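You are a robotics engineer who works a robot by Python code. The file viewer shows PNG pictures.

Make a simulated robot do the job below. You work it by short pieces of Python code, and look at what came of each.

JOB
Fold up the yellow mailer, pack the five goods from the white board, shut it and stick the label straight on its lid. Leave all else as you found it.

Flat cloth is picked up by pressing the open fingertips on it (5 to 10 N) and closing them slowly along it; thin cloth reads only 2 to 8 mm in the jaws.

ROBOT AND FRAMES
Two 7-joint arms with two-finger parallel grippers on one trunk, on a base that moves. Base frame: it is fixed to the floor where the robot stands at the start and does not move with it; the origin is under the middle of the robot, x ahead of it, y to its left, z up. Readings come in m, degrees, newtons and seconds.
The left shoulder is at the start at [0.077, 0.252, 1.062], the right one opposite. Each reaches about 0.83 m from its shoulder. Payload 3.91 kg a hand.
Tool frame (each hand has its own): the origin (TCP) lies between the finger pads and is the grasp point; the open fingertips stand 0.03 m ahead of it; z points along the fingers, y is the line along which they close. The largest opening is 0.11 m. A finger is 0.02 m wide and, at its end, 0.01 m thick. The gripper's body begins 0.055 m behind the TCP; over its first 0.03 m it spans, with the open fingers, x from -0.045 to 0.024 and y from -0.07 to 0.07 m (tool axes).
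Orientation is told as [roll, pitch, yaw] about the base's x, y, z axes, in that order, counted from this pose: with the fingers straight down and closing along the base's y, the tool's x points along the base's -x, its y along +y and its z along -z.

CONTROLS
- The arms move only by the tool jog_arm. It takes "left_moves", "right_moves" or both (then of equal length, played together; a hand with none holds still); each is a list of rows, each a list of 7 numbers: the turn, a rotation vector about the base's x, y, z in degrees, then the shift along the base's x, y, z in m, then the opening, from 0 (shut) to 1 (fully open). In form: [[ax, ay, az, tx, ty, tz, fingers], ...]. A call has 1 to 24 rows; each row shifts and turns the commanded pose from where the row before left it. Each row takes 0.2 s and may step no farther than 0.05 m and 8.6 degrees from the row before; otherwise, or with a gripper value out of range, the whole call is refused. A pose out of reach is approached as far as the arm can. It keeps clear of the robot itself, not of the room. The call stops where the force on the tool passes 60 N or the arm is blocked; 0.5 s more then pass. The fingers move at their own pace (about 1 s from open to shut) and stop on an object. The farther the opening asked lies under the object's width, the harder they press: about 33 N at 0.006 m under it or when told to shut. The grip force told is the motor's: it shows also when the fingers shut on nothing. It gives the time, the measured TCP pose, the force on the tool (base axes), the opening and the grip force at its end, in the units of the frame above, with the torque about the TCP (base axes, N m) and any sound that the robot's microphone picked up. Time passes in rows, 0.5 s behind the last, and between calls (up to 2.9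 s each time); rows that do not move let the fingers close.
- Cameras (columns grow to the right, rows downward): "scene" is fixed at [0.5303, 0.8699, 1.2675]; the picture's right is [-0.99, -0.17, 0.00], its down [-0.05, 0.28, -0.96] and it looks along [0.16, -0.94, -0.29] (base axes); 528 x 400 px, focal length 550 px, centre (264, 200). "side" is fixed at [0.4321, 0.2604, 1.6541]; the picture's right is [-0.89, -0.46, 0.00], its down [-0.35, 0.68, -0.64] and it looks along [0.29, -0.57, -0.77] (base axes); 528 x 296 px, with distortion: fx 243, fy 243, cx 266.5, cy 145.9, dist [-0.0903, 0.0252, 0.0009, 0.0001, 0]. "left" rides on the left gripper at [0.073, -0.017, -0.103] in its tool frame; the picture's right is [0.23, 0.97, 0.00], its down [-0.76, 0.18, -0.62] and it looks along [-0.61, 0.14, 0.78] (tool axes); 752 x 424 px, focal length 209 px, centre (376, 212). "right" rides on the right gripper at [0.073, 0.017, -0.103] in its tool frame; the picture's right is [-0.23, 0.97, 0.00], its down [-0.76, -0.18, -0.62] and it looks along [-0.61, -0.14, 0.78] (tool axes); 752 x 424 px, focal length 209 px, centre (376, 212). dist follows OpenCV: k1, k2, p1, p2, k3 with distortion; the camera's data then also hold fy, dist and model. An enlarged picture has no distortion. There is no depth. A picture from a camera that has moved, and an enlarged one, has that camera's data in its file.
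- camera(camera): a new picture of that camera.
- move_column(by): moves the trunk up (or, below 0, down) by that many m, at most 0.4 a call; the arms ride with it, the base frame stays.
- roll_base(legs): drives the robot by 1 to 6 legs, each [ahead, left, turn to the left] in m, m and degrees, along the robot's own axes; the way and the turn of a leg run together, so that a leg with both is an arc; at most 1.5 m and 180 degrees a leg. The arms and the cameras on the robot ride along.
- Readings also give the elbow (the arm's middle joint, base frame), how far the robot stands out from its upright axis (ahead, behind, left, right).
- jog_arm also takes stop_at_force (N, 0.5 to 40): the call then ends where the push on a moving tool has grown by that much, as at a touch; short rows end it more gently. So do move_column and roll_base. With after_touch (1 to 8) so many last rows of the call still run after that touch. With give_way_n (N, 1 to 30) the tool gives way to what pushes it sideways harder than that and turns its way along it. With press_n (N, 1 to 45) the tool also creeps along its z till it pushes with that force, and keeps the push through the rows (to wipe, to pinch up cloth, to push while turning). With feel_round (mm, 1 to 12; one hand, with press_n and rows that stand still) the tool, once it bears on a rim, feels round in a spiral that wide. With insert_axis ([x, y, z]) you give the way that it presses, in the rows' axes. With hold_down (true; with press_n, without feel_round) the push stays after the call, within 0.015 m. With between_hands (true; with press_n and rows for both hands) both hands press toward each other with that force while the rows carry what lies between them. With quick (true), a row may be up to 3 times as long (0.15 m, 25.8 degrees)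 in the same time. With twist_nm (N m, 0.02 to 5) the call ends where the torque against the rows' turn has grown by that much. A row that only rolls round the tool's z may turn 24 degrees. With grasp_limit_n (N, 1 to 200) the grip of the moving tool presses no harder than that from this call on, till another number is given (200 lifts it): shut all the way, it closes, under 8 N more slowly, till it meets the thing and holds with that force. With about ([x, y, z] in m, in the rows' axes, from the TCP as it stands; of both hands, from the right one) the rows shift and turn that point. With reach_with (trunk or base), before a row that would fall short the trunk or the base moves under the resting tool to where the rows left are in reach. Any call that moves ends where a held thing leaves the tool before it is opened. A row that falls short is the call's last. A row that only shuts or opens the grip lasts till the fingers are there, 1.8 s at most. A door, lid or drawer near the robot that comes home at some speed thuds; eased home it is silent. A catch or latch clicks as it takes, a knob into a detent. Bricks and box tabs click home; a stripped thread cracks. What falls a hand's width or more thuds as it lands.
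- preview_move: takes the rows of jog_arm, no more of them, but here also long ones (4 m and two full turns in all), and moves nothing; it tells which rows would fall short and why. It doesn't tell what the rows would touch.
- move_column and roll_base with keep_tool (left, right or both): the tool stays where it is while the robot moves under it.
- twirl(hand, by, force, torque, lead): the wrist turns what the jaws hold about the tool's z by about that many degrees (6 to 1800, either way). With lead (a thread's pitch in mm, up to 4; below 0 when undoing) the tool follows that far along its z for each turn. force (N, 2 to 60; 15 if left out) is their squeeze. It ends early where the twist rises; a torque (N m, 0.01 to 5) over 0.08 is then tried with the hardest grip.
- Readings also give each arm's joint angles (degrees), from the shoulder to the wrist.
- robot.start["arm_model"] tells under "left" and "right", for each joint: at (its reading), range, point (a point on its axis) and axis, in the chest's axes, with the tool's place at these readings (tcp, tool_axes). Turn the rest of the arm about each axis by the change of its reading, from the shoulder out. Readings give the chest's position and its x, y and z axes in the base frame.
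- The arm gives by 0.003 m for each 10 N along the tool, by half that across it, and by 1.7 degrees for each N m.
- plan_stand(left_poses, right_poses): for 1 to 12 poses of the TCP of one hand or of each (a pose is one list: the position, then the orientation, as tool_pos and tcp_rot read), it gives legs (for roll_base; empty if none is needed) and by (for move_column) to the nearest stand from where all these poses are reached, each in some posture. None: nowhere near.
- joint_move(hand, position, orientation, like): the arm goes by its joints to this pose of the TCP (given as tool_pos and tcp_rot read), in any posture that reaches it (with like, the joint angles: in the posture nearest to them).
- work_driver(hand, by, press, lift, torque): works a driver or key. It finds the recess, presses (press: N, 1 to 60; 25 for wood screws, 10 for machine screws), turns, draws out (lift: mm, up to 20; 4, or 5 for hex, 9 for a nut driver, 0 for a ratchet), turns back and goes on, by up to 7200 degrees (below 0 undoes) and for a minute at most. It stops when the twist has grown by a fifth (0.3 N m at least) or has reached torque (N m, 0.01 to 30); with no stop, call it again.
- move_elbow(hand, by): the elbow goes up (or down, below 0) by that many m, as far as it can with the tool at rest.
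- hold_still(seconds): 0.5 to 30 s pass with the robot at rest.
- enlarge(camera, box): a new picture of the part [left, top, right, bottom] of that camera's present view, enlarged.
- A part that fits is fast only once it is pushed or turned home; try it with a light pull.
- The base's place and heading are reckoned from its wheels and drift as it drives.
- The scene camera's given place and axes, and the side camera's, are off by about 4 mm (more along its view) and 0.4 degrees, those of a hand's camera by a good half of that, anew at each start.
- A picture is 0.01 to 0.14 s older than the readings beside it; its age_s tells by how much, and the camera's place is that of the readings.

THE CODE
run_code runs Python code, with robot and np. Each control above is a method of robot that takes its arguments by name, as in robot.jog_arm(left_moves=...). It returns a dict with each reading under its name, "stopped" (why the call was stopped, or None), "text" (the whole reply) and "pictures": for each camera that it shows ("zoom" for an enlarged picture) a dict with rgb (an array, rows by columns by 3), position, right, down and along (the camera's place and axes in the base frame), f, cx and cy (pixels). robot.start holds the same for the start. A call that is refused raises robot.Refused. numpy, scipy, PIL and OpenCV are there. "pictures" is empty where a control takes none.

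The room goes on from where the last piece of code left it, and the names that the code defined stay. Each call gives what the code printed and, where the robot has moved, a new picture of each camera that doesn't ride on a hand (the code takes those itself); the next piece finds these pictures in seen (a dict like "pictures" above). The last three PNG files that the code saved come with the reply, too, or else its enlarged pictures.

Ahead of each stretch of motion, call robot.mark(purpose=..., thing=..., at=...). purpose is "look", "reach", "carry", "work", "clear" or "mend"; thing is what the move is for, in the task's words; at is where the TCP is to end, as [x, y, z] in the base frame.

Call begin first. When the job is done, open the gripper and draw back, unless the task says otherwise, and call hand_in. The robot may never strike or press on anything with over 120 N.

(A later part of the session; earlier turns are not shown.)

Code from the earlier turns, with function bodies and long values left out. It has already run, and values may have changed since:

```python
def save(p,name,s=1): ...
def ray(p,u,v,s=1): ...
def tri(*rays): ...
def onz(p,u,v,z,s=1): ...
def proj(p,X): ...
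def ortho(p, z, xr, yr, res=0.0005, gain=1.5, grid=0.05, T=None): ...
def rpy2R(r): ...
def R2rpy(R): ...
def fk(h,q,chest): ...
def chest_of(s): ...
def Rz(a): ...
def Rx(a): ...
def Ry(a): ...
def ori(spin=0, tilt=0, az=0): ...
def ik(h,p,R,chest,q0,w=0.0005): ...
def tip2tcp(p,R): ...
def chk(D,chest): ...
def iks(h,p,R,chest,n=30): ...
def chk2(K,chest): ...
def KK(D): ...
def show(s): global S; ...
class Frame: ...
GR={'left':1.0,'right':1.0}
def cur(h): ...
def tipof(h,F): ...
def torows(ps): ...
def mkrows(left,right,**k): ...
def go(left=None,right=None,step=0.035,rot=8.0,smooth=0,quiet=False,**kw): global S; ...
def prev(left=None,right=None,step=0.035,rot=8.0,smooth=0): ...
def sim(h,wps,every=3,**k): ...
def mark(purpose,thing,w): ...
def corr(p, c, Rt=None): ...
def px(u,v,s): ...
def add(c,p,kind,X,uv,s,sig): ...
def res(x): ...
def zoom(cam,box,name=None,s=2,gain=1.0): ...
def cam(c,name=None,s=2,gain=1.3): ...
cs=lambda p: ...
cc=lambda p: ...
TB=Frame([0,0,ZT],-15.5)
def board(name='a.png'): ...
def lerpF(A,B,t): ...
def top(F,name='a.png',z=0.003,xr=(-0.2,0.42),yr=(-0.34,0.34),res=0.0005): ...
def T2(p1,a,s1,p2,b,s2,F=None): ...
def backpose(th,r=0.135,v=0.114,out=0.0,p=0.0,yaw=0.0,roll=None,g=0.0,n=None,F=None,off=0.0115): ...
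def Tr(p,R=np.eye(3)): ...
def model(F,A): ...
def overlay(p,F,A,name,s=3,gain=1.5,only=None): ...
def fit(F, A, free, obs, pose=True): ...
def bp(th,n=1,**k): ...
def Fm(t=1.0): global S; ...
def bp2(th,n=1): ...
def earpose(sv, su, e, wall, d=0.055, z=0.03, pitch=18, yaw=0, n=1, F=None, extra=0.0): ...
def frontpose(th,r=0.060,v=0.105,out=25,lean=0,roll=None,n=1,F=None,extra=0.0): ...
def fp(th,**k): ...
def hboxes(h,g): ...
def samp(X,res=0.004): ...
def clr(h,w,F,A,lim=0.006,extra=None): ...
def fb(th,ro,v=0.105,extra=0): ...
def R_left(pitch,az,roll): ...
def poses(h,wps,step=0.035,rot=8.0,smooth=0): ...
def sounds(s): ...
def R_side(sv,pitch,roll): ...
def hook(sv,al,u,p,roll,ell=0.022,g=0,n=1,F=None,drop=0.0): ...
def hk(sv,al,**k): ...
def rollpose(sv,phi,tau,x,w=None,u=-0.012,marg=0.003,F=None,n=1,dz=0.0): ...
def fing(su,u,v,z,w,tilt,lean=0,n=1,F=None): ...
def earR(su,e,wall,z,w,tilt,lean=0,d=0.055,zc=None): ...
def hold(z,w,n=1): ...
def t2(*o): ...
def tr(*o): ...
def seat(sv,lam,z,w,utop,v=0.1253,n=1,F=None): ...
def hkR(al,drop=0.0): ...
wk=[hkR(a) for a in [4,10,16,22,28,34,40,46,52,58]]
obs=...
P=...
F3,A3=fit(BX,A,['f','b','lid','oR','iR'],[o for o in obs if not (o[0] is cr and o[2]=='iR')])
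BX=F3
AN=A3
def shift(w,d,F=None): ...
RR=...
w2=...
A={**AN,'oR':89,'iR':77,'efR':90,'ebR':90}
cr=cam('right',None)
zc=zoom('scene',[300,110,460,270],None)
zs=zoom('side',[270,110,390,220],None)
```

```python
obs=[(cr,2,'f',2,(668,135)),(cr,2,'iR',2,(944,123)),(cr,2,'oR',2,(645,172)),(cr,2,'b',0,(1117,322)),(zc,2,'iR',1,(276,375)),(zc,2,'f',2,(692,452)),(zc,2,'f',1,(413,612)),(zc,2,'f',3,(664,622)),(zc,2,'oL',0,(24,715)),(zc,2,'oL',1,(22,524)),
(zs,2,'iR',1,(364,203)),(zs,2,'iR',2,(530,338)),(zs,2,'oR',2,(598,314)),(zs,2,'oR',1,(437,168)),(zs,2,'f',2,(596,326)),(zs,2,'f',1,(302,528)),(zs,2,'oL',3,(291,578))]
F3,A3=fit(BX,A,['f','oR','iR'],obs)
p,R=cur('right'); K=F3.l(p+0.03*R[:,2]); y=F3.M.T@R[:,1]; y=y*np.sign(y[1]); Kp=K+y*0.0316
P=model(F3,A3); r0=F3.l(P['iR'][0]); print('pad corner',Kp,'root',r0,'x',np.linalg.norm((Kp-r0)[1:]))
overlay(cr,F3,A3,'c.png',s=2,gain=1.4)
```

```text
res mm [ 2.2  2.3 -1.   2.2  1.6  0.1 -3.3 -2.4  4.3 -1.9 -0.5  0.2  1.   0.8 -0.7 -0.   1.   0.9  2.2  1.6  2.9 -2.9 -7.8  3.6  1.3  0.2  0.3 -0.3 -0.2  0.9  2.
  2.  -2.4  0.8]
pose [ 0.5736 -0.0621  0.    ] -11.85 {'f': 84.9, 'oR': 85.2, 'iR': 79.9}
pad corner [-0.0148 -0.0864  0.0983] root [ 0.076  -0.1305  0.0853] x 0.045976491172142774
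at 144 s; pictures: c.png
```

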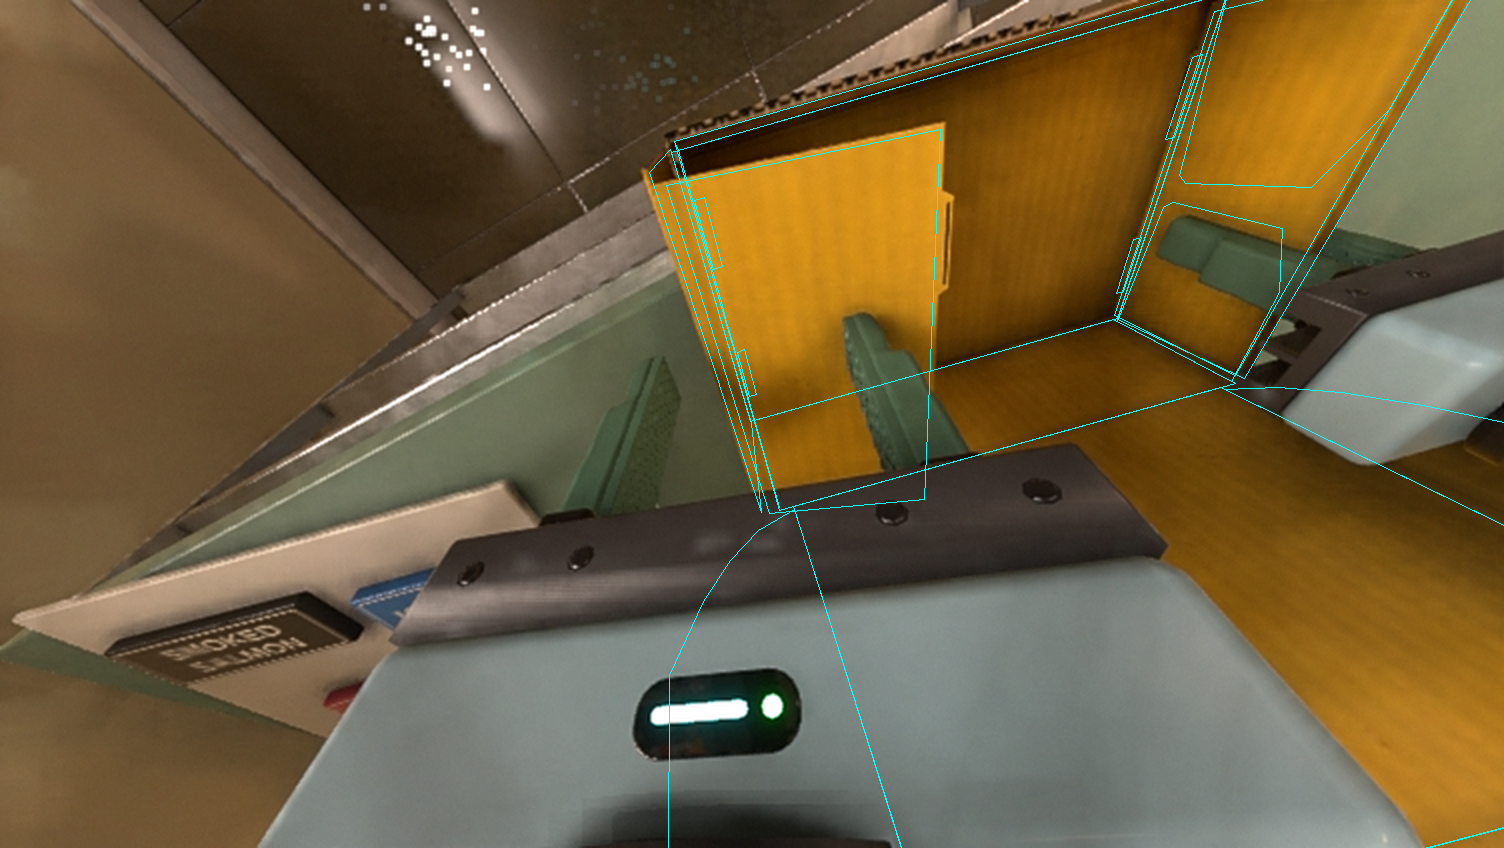

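```python
BX=F3; AN=A3
PH=[(89,8),(101,7),(112,6),(123,5),(134,4),(144,3),(153,2),(161,1),(168,0),(174,0)]
w3=[shift(rollpose(-1,p,t_,0.047,u=-0.015,marg=0.004),(0,-d,0)) for (p,t_),d in zip(PH,np.linspace(0.003,0.0005,10))]
gs=[GR['right']]+[w[2] for w in w3]
g2=[];last=gs[0]
for i,w in enumerate(w3):
    g=0.5*(gs[i]+gs[i+1])
    if abs(g-last)*0.11<0.0031: g=last
    last=g; g2.append((w[0],w[1],g,1))
w3=g2+[BX.pose((-0.015,-0.125,0.033),R_side(-1,90,-90),0.012/0.11,1),BX.pose((-0.015,-0.125,0.033),R_side(-1,90,-90),0.0,1)]
mark('work','yellow mailer',w3[-1]); go(right=w3)
print(tipof('left',BX),tipof('right',BX))
A={**AN,'oR':90,'iR':180}
cr=cam('right',None); zc=zoom('scene',[300,140,440,280],None); z=zoom('right',[300,50,420,170],'a.png',gain=2.0)
overlay(cr,BX,A,'c.png',s=2,gain=1.4); overlay(zc,BX,A,'b.png',s=2)
```

```text
t 147.1 stopped: None
l pos [0.6128, -0.1133, 0.9156] rot [-0.3, 6.1, -27.0] F [-0.4, -1.2, 9.8] M [-0.05, -0.26, 0.06] w 0.009 g 33.2 q [ 124.   22. -114.   93.  -76.   73. -126.] el [0.56 0.16 1.21]
r pos [0.4655, -0.3168, 0.9253] rot [1.3, 0.1, -27.1] F [2.5, 2.8, 11.4] M [0.68, -0.3, 0.22] w 0.0162 g 30.8 q [108.  39. -92. 121.  83. -86.  94.] el [ 0.32 -0.59  1.13]
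[0.0191 0.1237 0.0263] [-0.0151 -0.1239  0.0358]
at 147 s; pictures: scene, side, a.png, c.png, b.png
```

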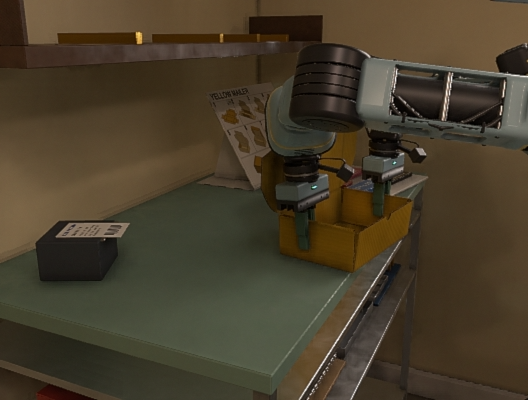

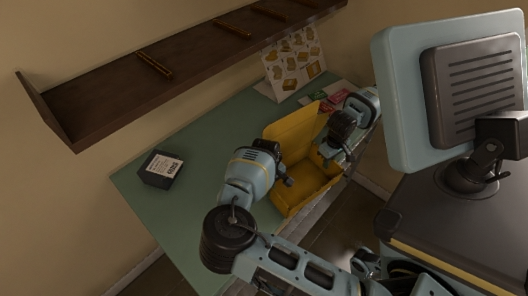

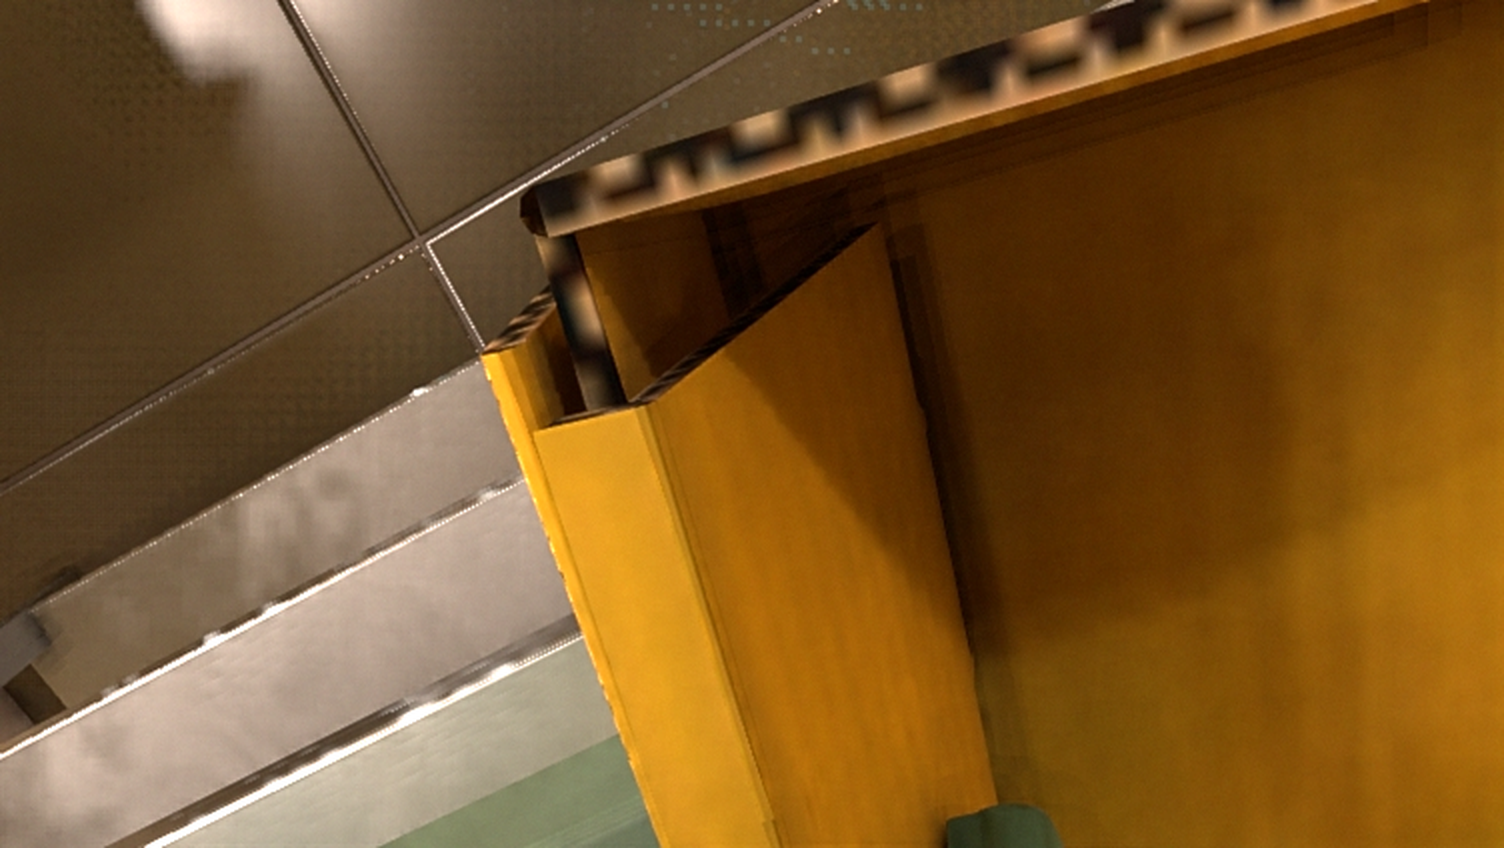

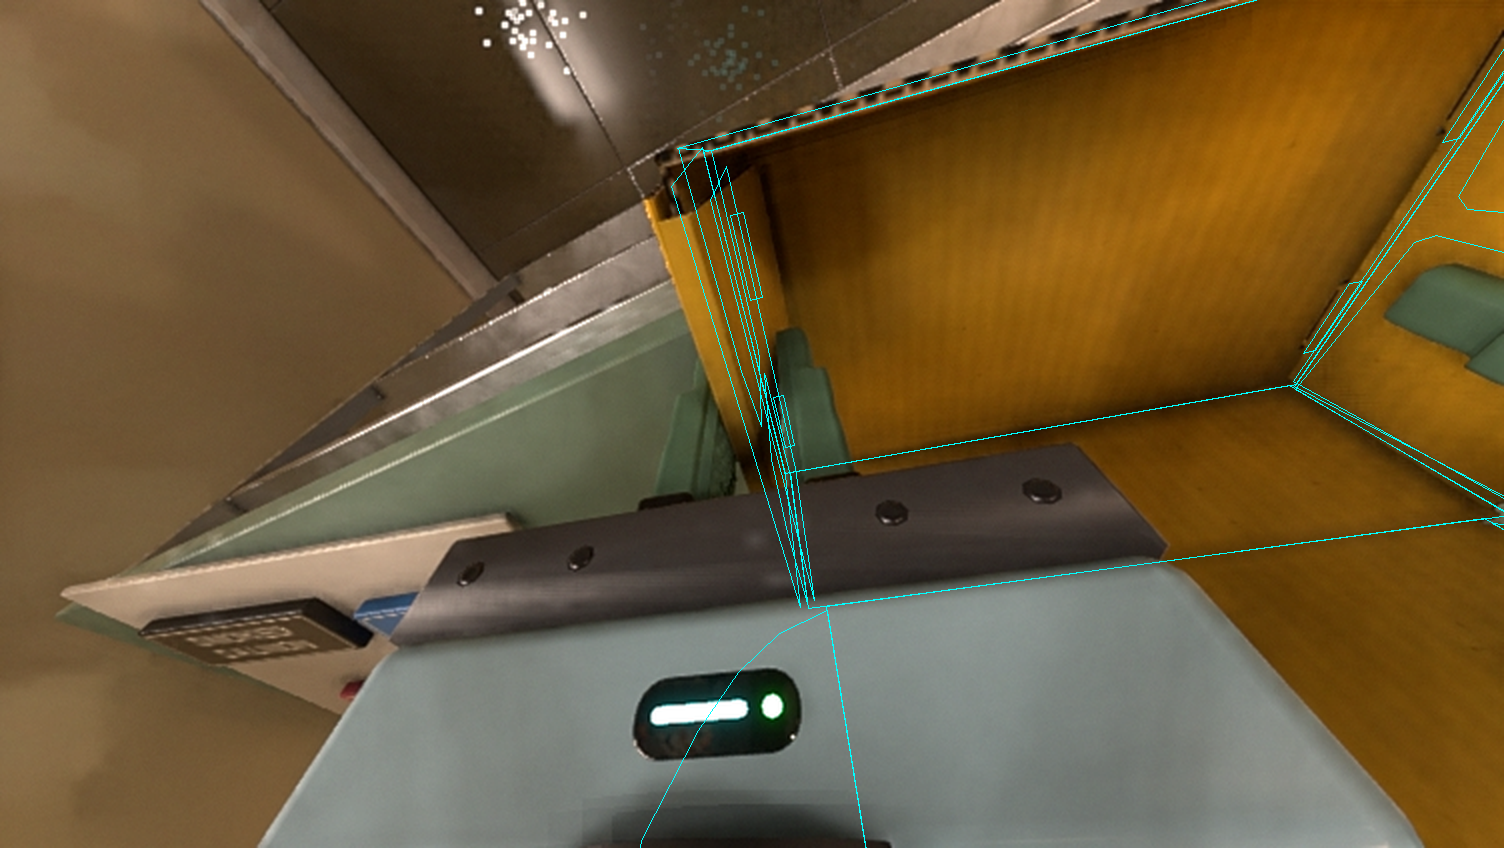

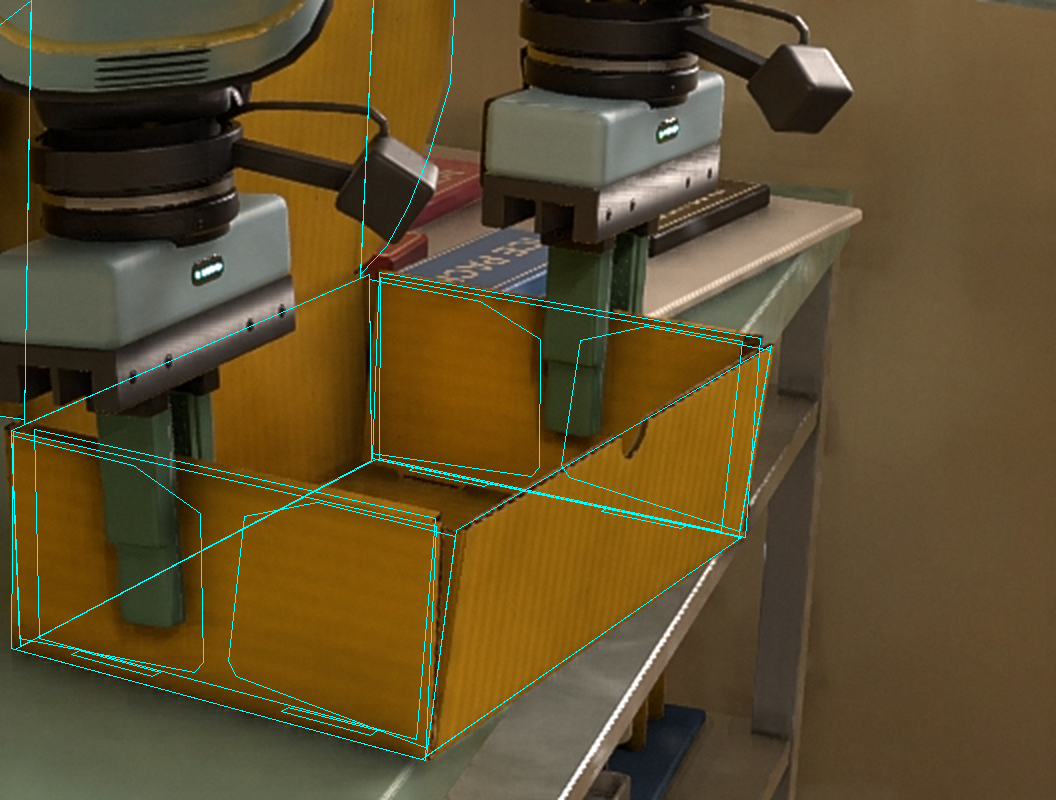

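```python
Rv=R_side(-1,90,-90)
w4=[BX.pose((-0.015,-0.1245,0.0365),Rv,0.022/0.11,1),BX.pose((-0.015,-0.1245,0.0395),Rv,0.022/0.11,1),BX.pose((-0.015,-0.125,0.0405),Rv,0.017/0.11,1),BX.pose((-0.015,-0.1255,0.041),Rv,0.012/0.11,1),BX.pose((-0.015,-0.1255,0.041),Rv,0.0,1)]
COMP={'right':True}
mark('mend','yellow mailer',w4[-1]); go(right=w4); COMP={}
print(tipof('left',BX),tipof('right',BX))
zc=zoom('scene',[300,140,440,280],None); z=zoom('right',[300,50,420,170],'a.png',gain=2.0); overlay(zc,BX,A,'b.png',s=2)
```

```text
>> ['stopped in row 4 (right hand): the held thing left the tool; the commanded pose is now the measured one']
t 148.8 stopped: stopped in row 4 (right hand): the held thing left the tool; the commanded pose is now the measured one
l pos [0.6121, -0.1134, 0.9163] rot [-0.9, 6.2, -27.0] F [-0.1, -0.7, 1.3] M [0.05, -0.07, -0.02] w 0.009 g 32.2 q [ 124.   23. -113.   93.  -76.   73. -127.] el [0.56 0.16 1.21]
r pos [0.4647, -0.3181, 0.9299] rot [-0.8, -0.2, -27.4] F [0.1, -0.6, -0.8] M [0.0, -0.01, 0.01] w 0.0152 g 1.1 q [109.  38. -92. 121.  84. -88.  95.] el [ 0.32 -0.59  1.14]
[0.0185 0.123  0.027 ] [-0.0151 -0.1265  0.0404]
at 149 s; pictures: scene, side, a.png, b.png
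```

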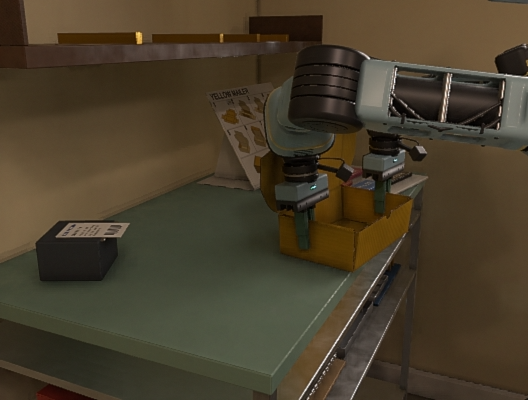

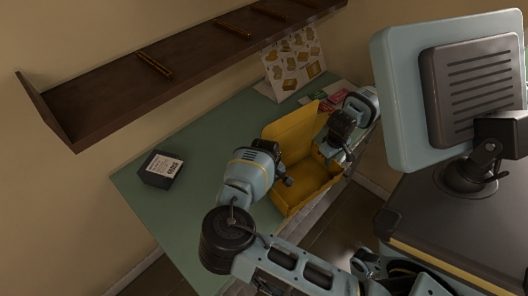

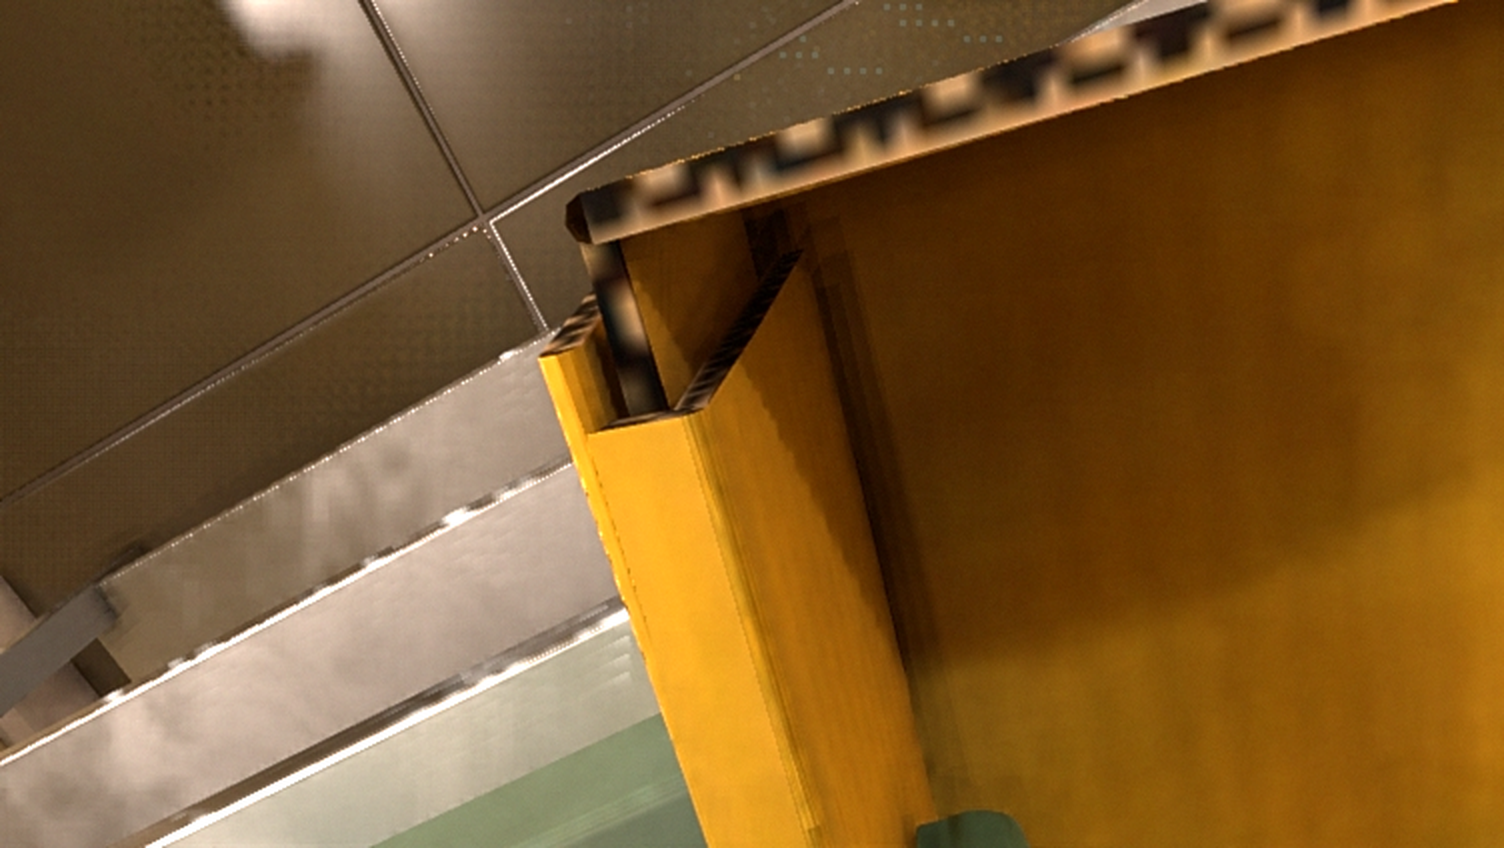

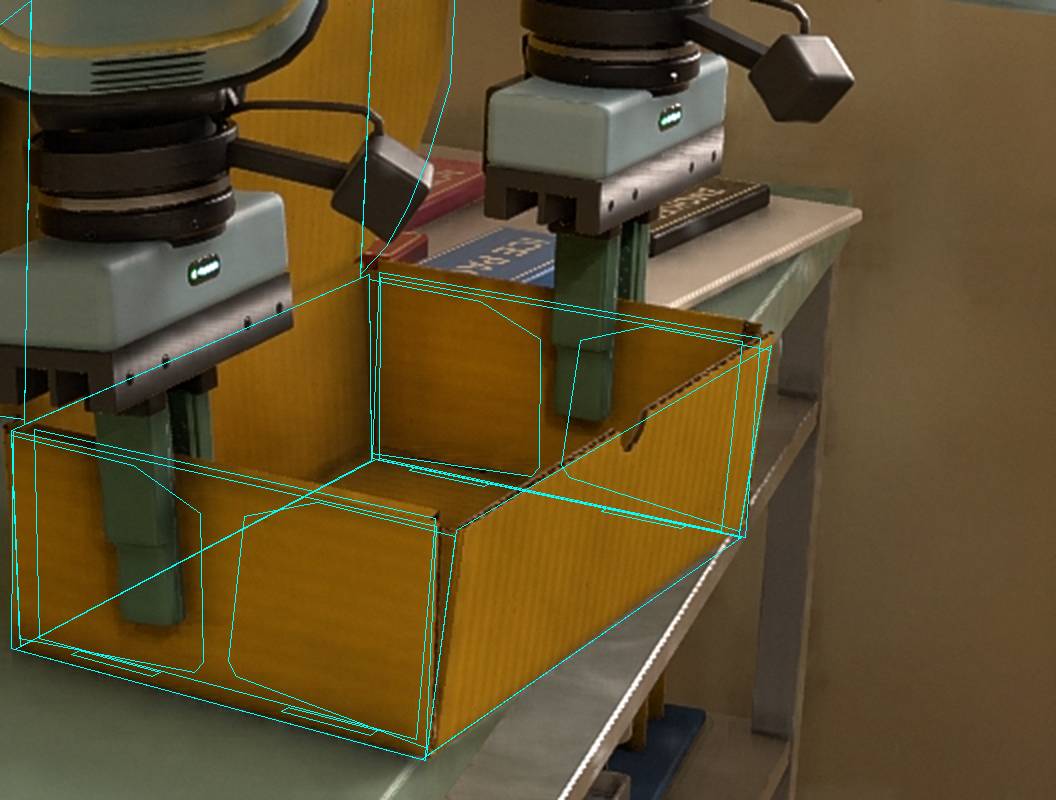

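```python
GR['right']=0.0152/0.11
w4=[BX.pose((-0.015,-0.1255,0.0405),Rv,0.011/0.11,1),BX.pose((-0.015,-0.1255,0.0405),Rv,0.0,1)]
mark('work','yellow mailer',w4[-1]); go(right=w4)
print(tipof('left',BX),tipof('right',BX))
zc=zoom('scene',[300,140,440,280],None); z=zoom('right',[300,50,420,170],'a.png',gain=2.0); overlay(zc,BX,A,'b.png',s=2)
```

```text
t 149.6 stopped: None
l pos [0.6143, -0.114, 0.9165] rot [-0.7, 6.2, -27.0] F [2.2, 0.1, 0.3] M [0.15, 0.02, -0.05] w 0.009 g 33.0 q [ 124.   23. -113.   93.  -76.   73. -127.] el [0.56 0.16 1.21]
r pos [0.4642, -0.3176, 0.9307] rot [-0.4, 0.0, -27.2] F [-1.9, -1.0, -0.4] M [-0.02, -0.03, 0.06] w 0.0084 g 33.0 q [109.  38. -92. 121.  84. -88.  95.] el [ 0.32 -0.59  1.14]
[0.0207 0.1235 0.0272] [-0.0158 -0.1261  0.0412]
at 150 s; pictures: scene, side, a.png, b.png
```

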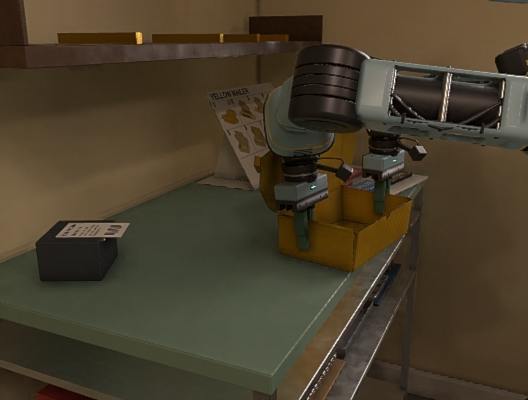

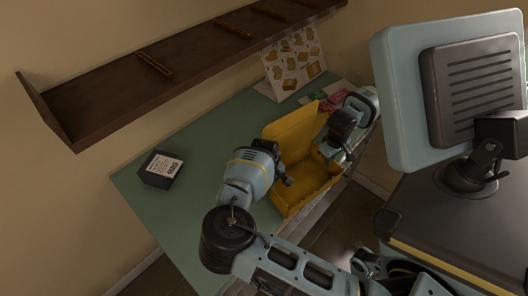

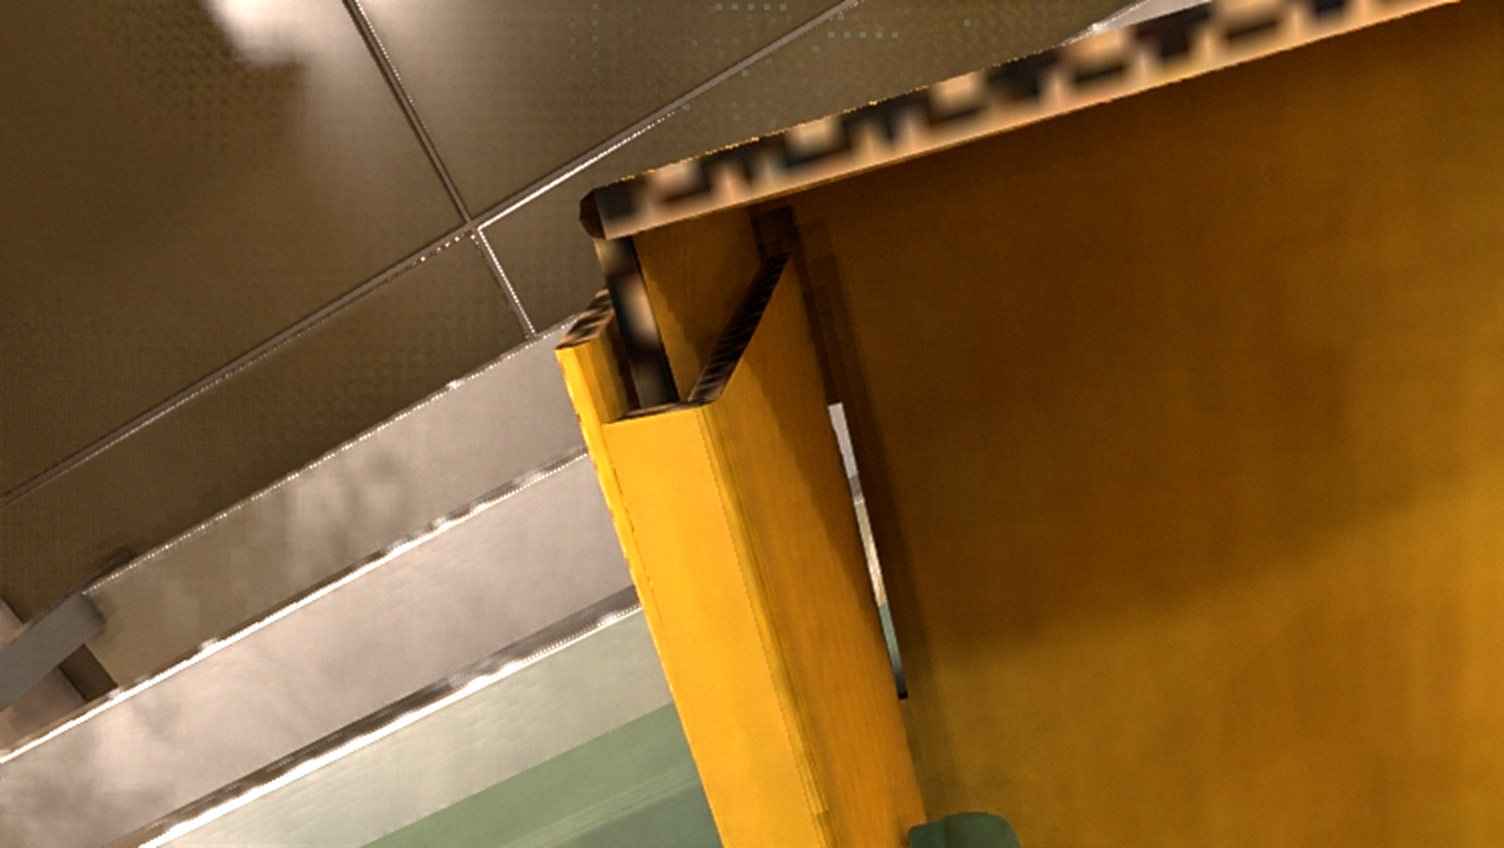

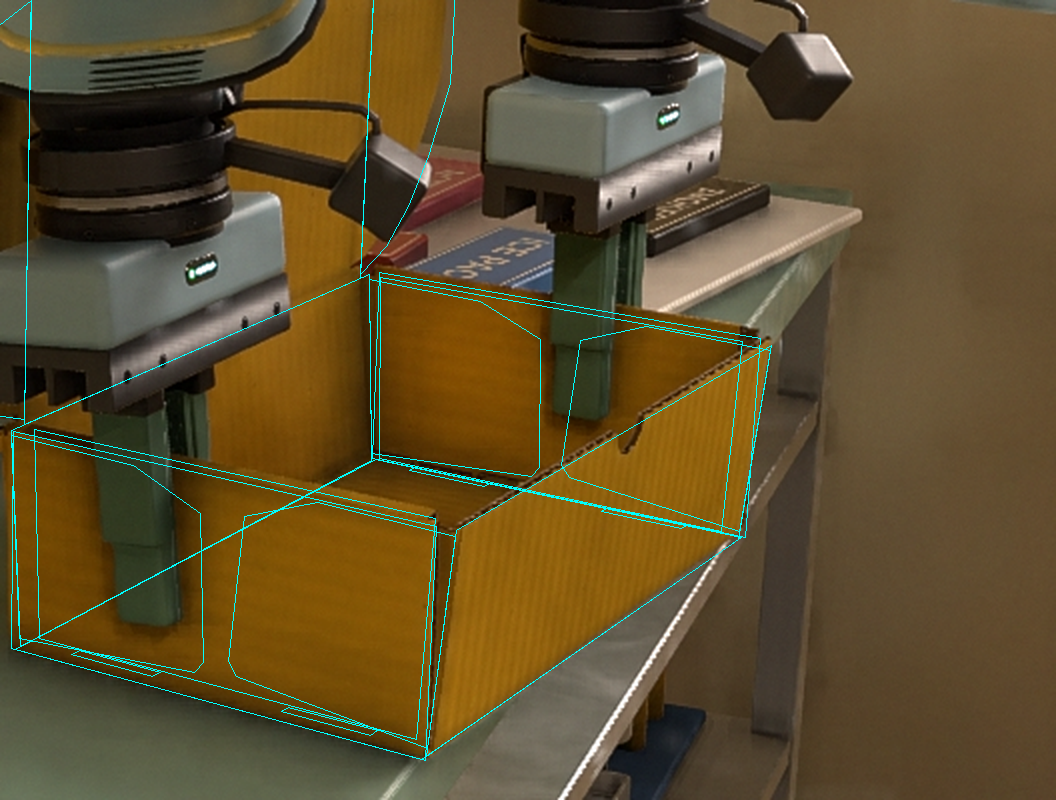

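```python
B0=Frame(BX.o+BX.M@np.array([0.001,-0.001,0]),BX.yaw); B1=Frame(TB.w([0.627,-0.06,0]),-15.5)
def carry(h,F0,F1,ts,dz):
    p,R=cur(h); pl=F0.l(p); Rl=F0.M.T@R; out=[]
    for t,d in zip(ts,dz):
        F=Frame(F0.o+(F1.o-F0.o)*t,F0.yaw+(F1.yaw-F0.yaw)*t); out.append((F.w(pl)+[0,0,d],F.M@Rl,GR[h],1))
    return out
ts=[0.04,0.2,0.42,0.64,0.84,0.97,1,1]
wl=carry('left',B0,B1,ts,[0.003,0.004,0.004,0.004,0.004,0.003,0.0,-0.003]); wr=carry('right',B0,B1,ts,[0.002,0.002,0.002,0.002,0.002,0.001,-0.002,-0.004])
prev(left=wl,right=wr)
mark('carry','yellow mailer',wr[-1]); go(left=wl,right=wr)
BX=B1
print(tipof('left',BX),tipof('right',BX))
zc=zoom('scene',[240,130,420,280],None); zs=zoom('side',[230,90,380,220],None); cr=cam('right',None); overlay(zc,BX,A,'b.png',s=2); overlay(zs,BX,A,'a.png',s=2); overlay(cr,BX,A,'c.png',s=2)
```

```text
rows 8 every row is in reach
t 151.5 stopped: None
l pos [0.6425, -0.1117, 0.917] rot [-0.3, 6.1, -14.8] F [1.4, 1.8, 8.1] M [0.4, 0.29, -0.06] w 0.009 g 32.8 q [ 123.   22. -113.   87.  -75.   74. -121.] el [0.57 0.16 1.2 ]
r pos [0.5393, -0.3429, 0.929] rot [-0.2, -0.1, -15.1] F [-0.3, -1.6, 5.5] M [0.06, 0.26, 0.3] w 0.0084 g 32.1 q [108.  34. -91. 104.  84. -87.  70.] el [ 0.34 -0.58  1.13]
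[0.0188 0.1239 0.0277] [-0.0156 -0.1264  0.0395]
at 152 s; pictures: scene, side, b.png, a.png, c.png
```

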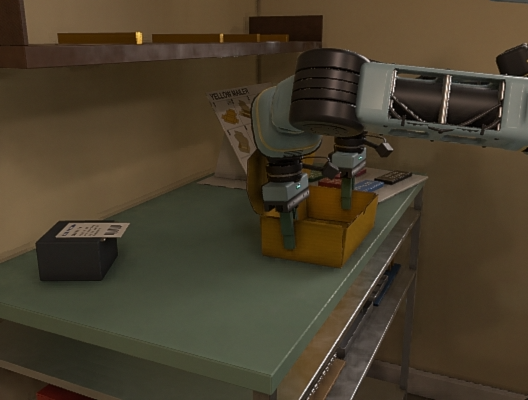

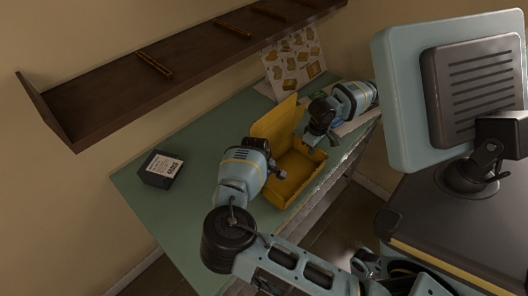

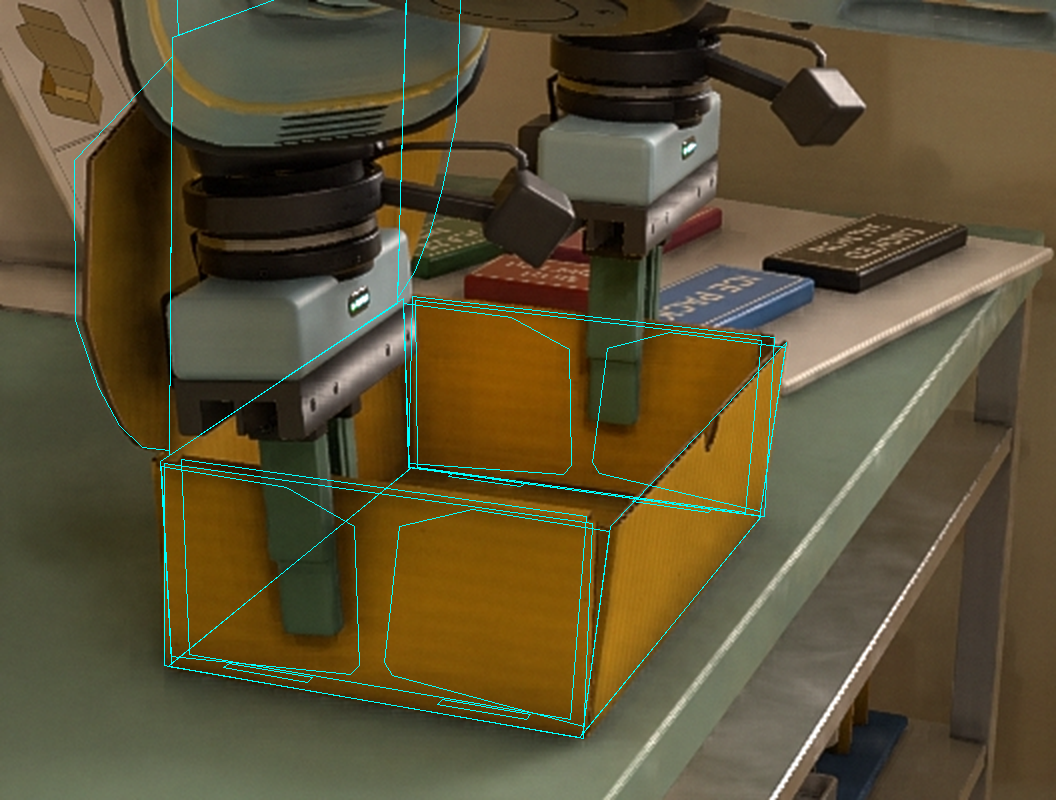

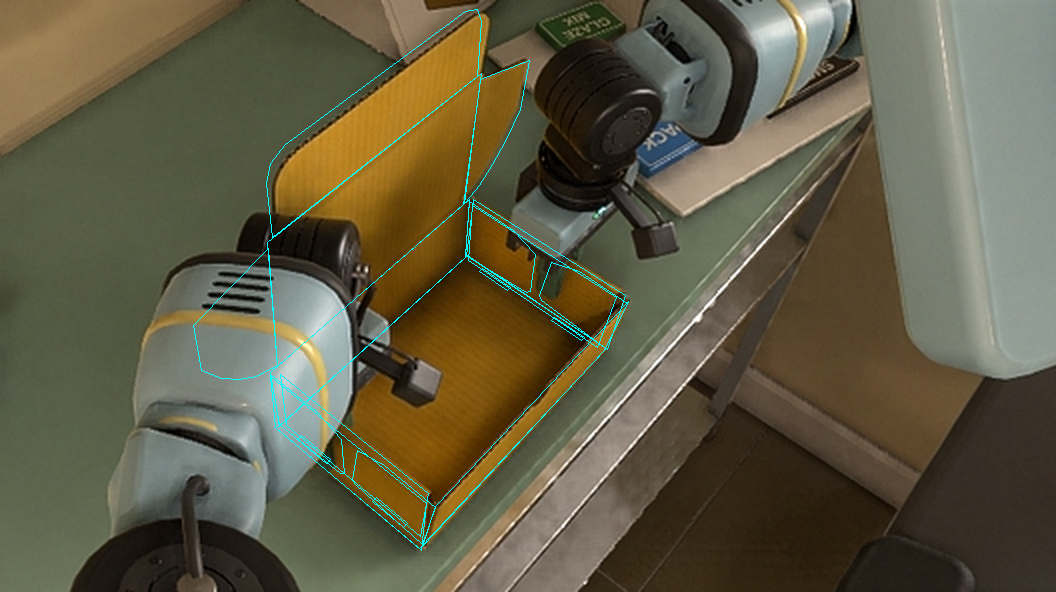

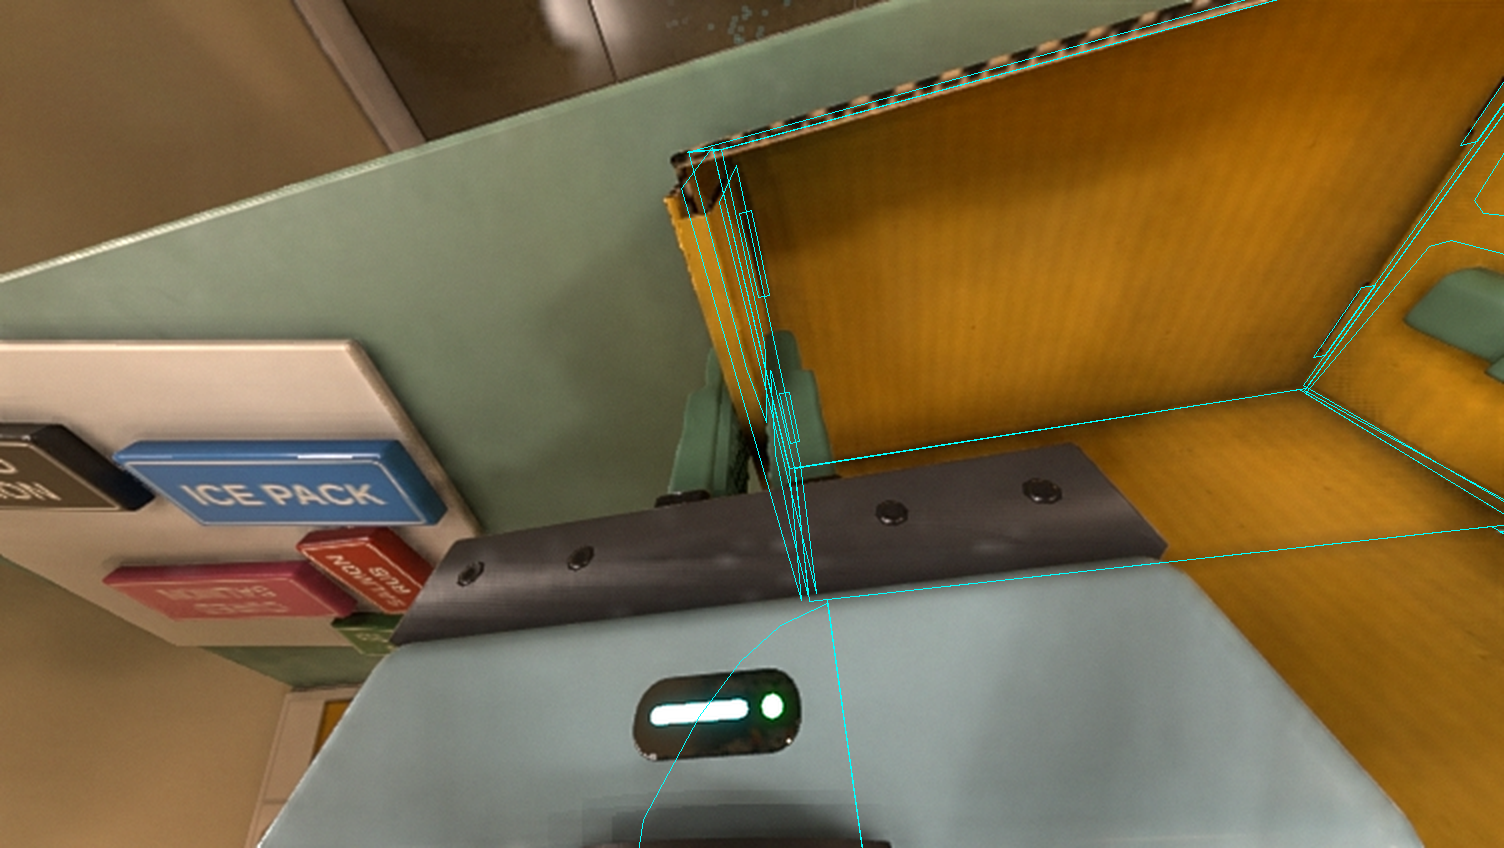

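```python
vv=0.1262
ws=[seat(-1,0,0.0385,0.0125,-0.0156,v=vv),seat(-1,7,0.032,0.0125,-0.0156,v=vv),seat(-1,15,0.025,0.0125,-0.015,v=vv),seat(-1,22,0.019,0.0125,-0.014,v=vv),seat(-1,22,0.0165,0.009,-0.014,v=vv)]
u1=BX.l(ws[-1][0]+0.03*ws[-1][1][:,2])[0]
ws+=[BX.pose((u1,-vv,z),Ry(-22)@R_side(-1,90,-90),0.009/0.11,1) for z in (0.012,0.007,0.002,-0.001)]
prev(right=ws)
mark('work','yellow mailer',ws[-3]); go(right=ws)
print(tipof('left',BX),tipof('right',BX))
zc=zoom('scene',[240,130,420,280],None); zs=zoom('side',[230,90,380,220],None); overlay(zc,BX,A,'b.png',s=2); overlay(zs,BX,A,'a.png',s=2); z=zoom('scene',[300,175,380,215],'c.png',gain=2)
```

```text
rows 9 every row is in reach
  >> ['heard: click, click']
t 153.6 stopped: None
l pos [0.6421, -0.1118, 0.9164] rot [-0.5, 6.0, -14.6] F [5.2, 0.2, 6.9] M [0.29, -0.02, 0.18] w 0.009 g 32.9 q [ 122.   22. -113.   86.  -75.   74. -121.] el [0.56 0.16 1.2 ]
r pos [0.5549, -0.3461, 0.896] rot [0.3, -21.4, -15.9] F [-4.6, -4.8, 28.2] M [0.12, 0.79, 0.05] w 0.0103 g 4.6 q [105.  37. -96. 114.  58. -78.  82.] el [ 0.32 -0.58  1.12]
[0.0185 0.1235 0.0271] [ 0.0112 -0.1251  0.0086]
at 154 s; pictures: scene, side, b.png, a.png, c.png
```

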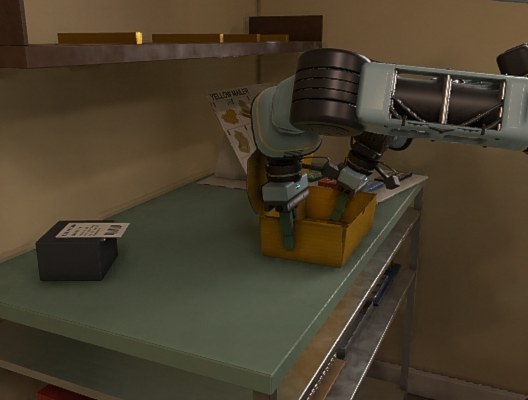

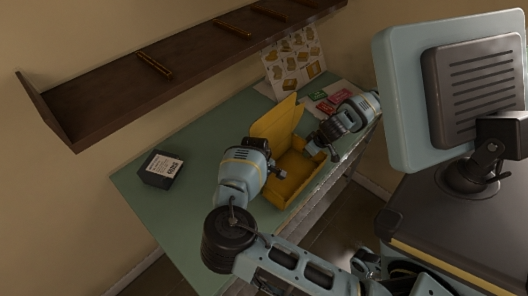

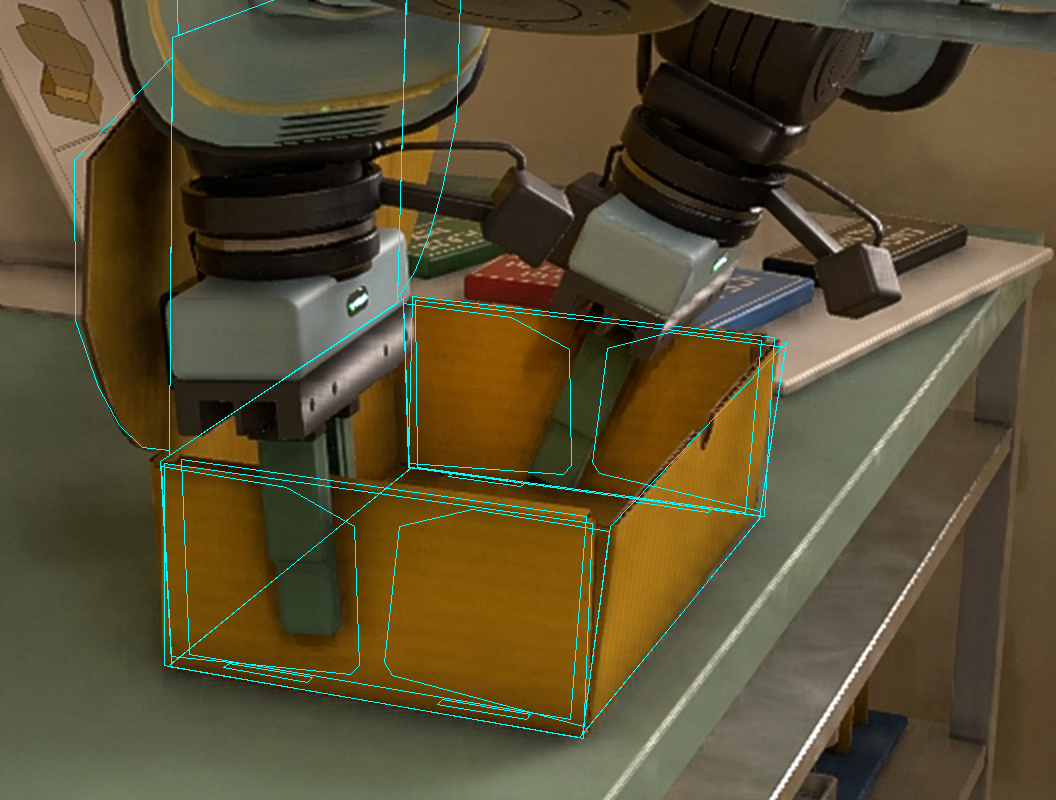

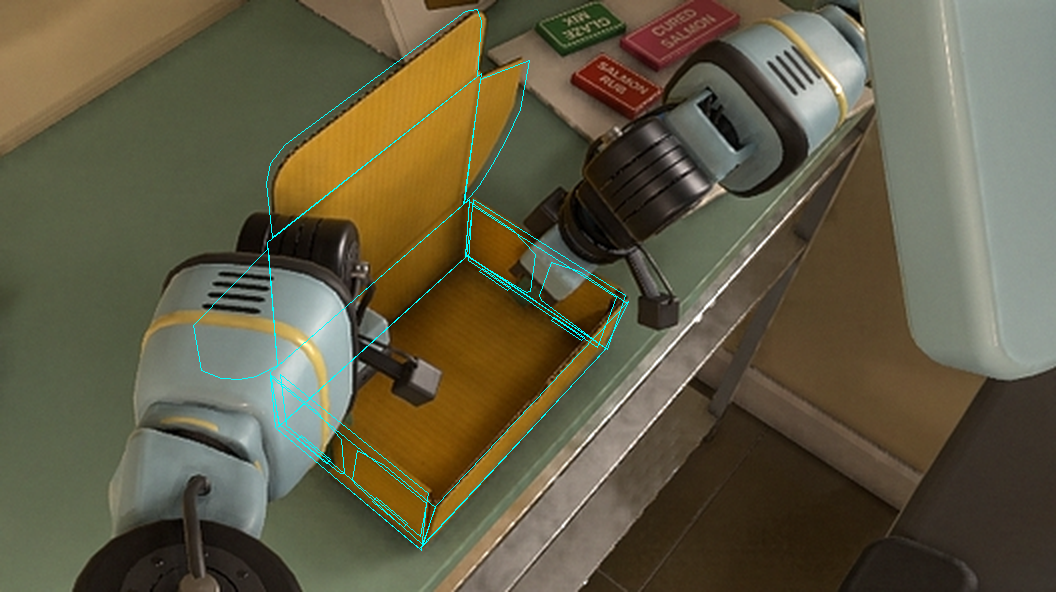

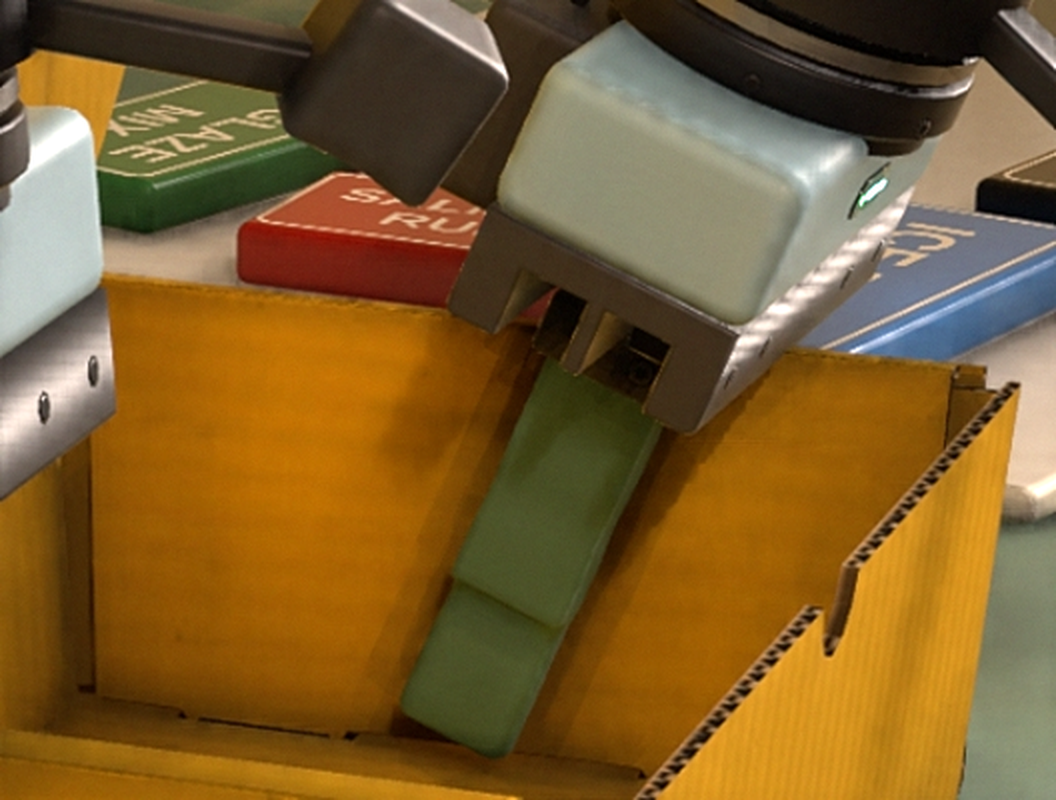

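```python
g1=zoom('side',[290,80,380,140],'a.png',gain=1.5); g2=zoom('scene',[310,160,430,210],'b.png',gain=1.5)
```

```text
at 154 s; pictures: a.png, b.png
```

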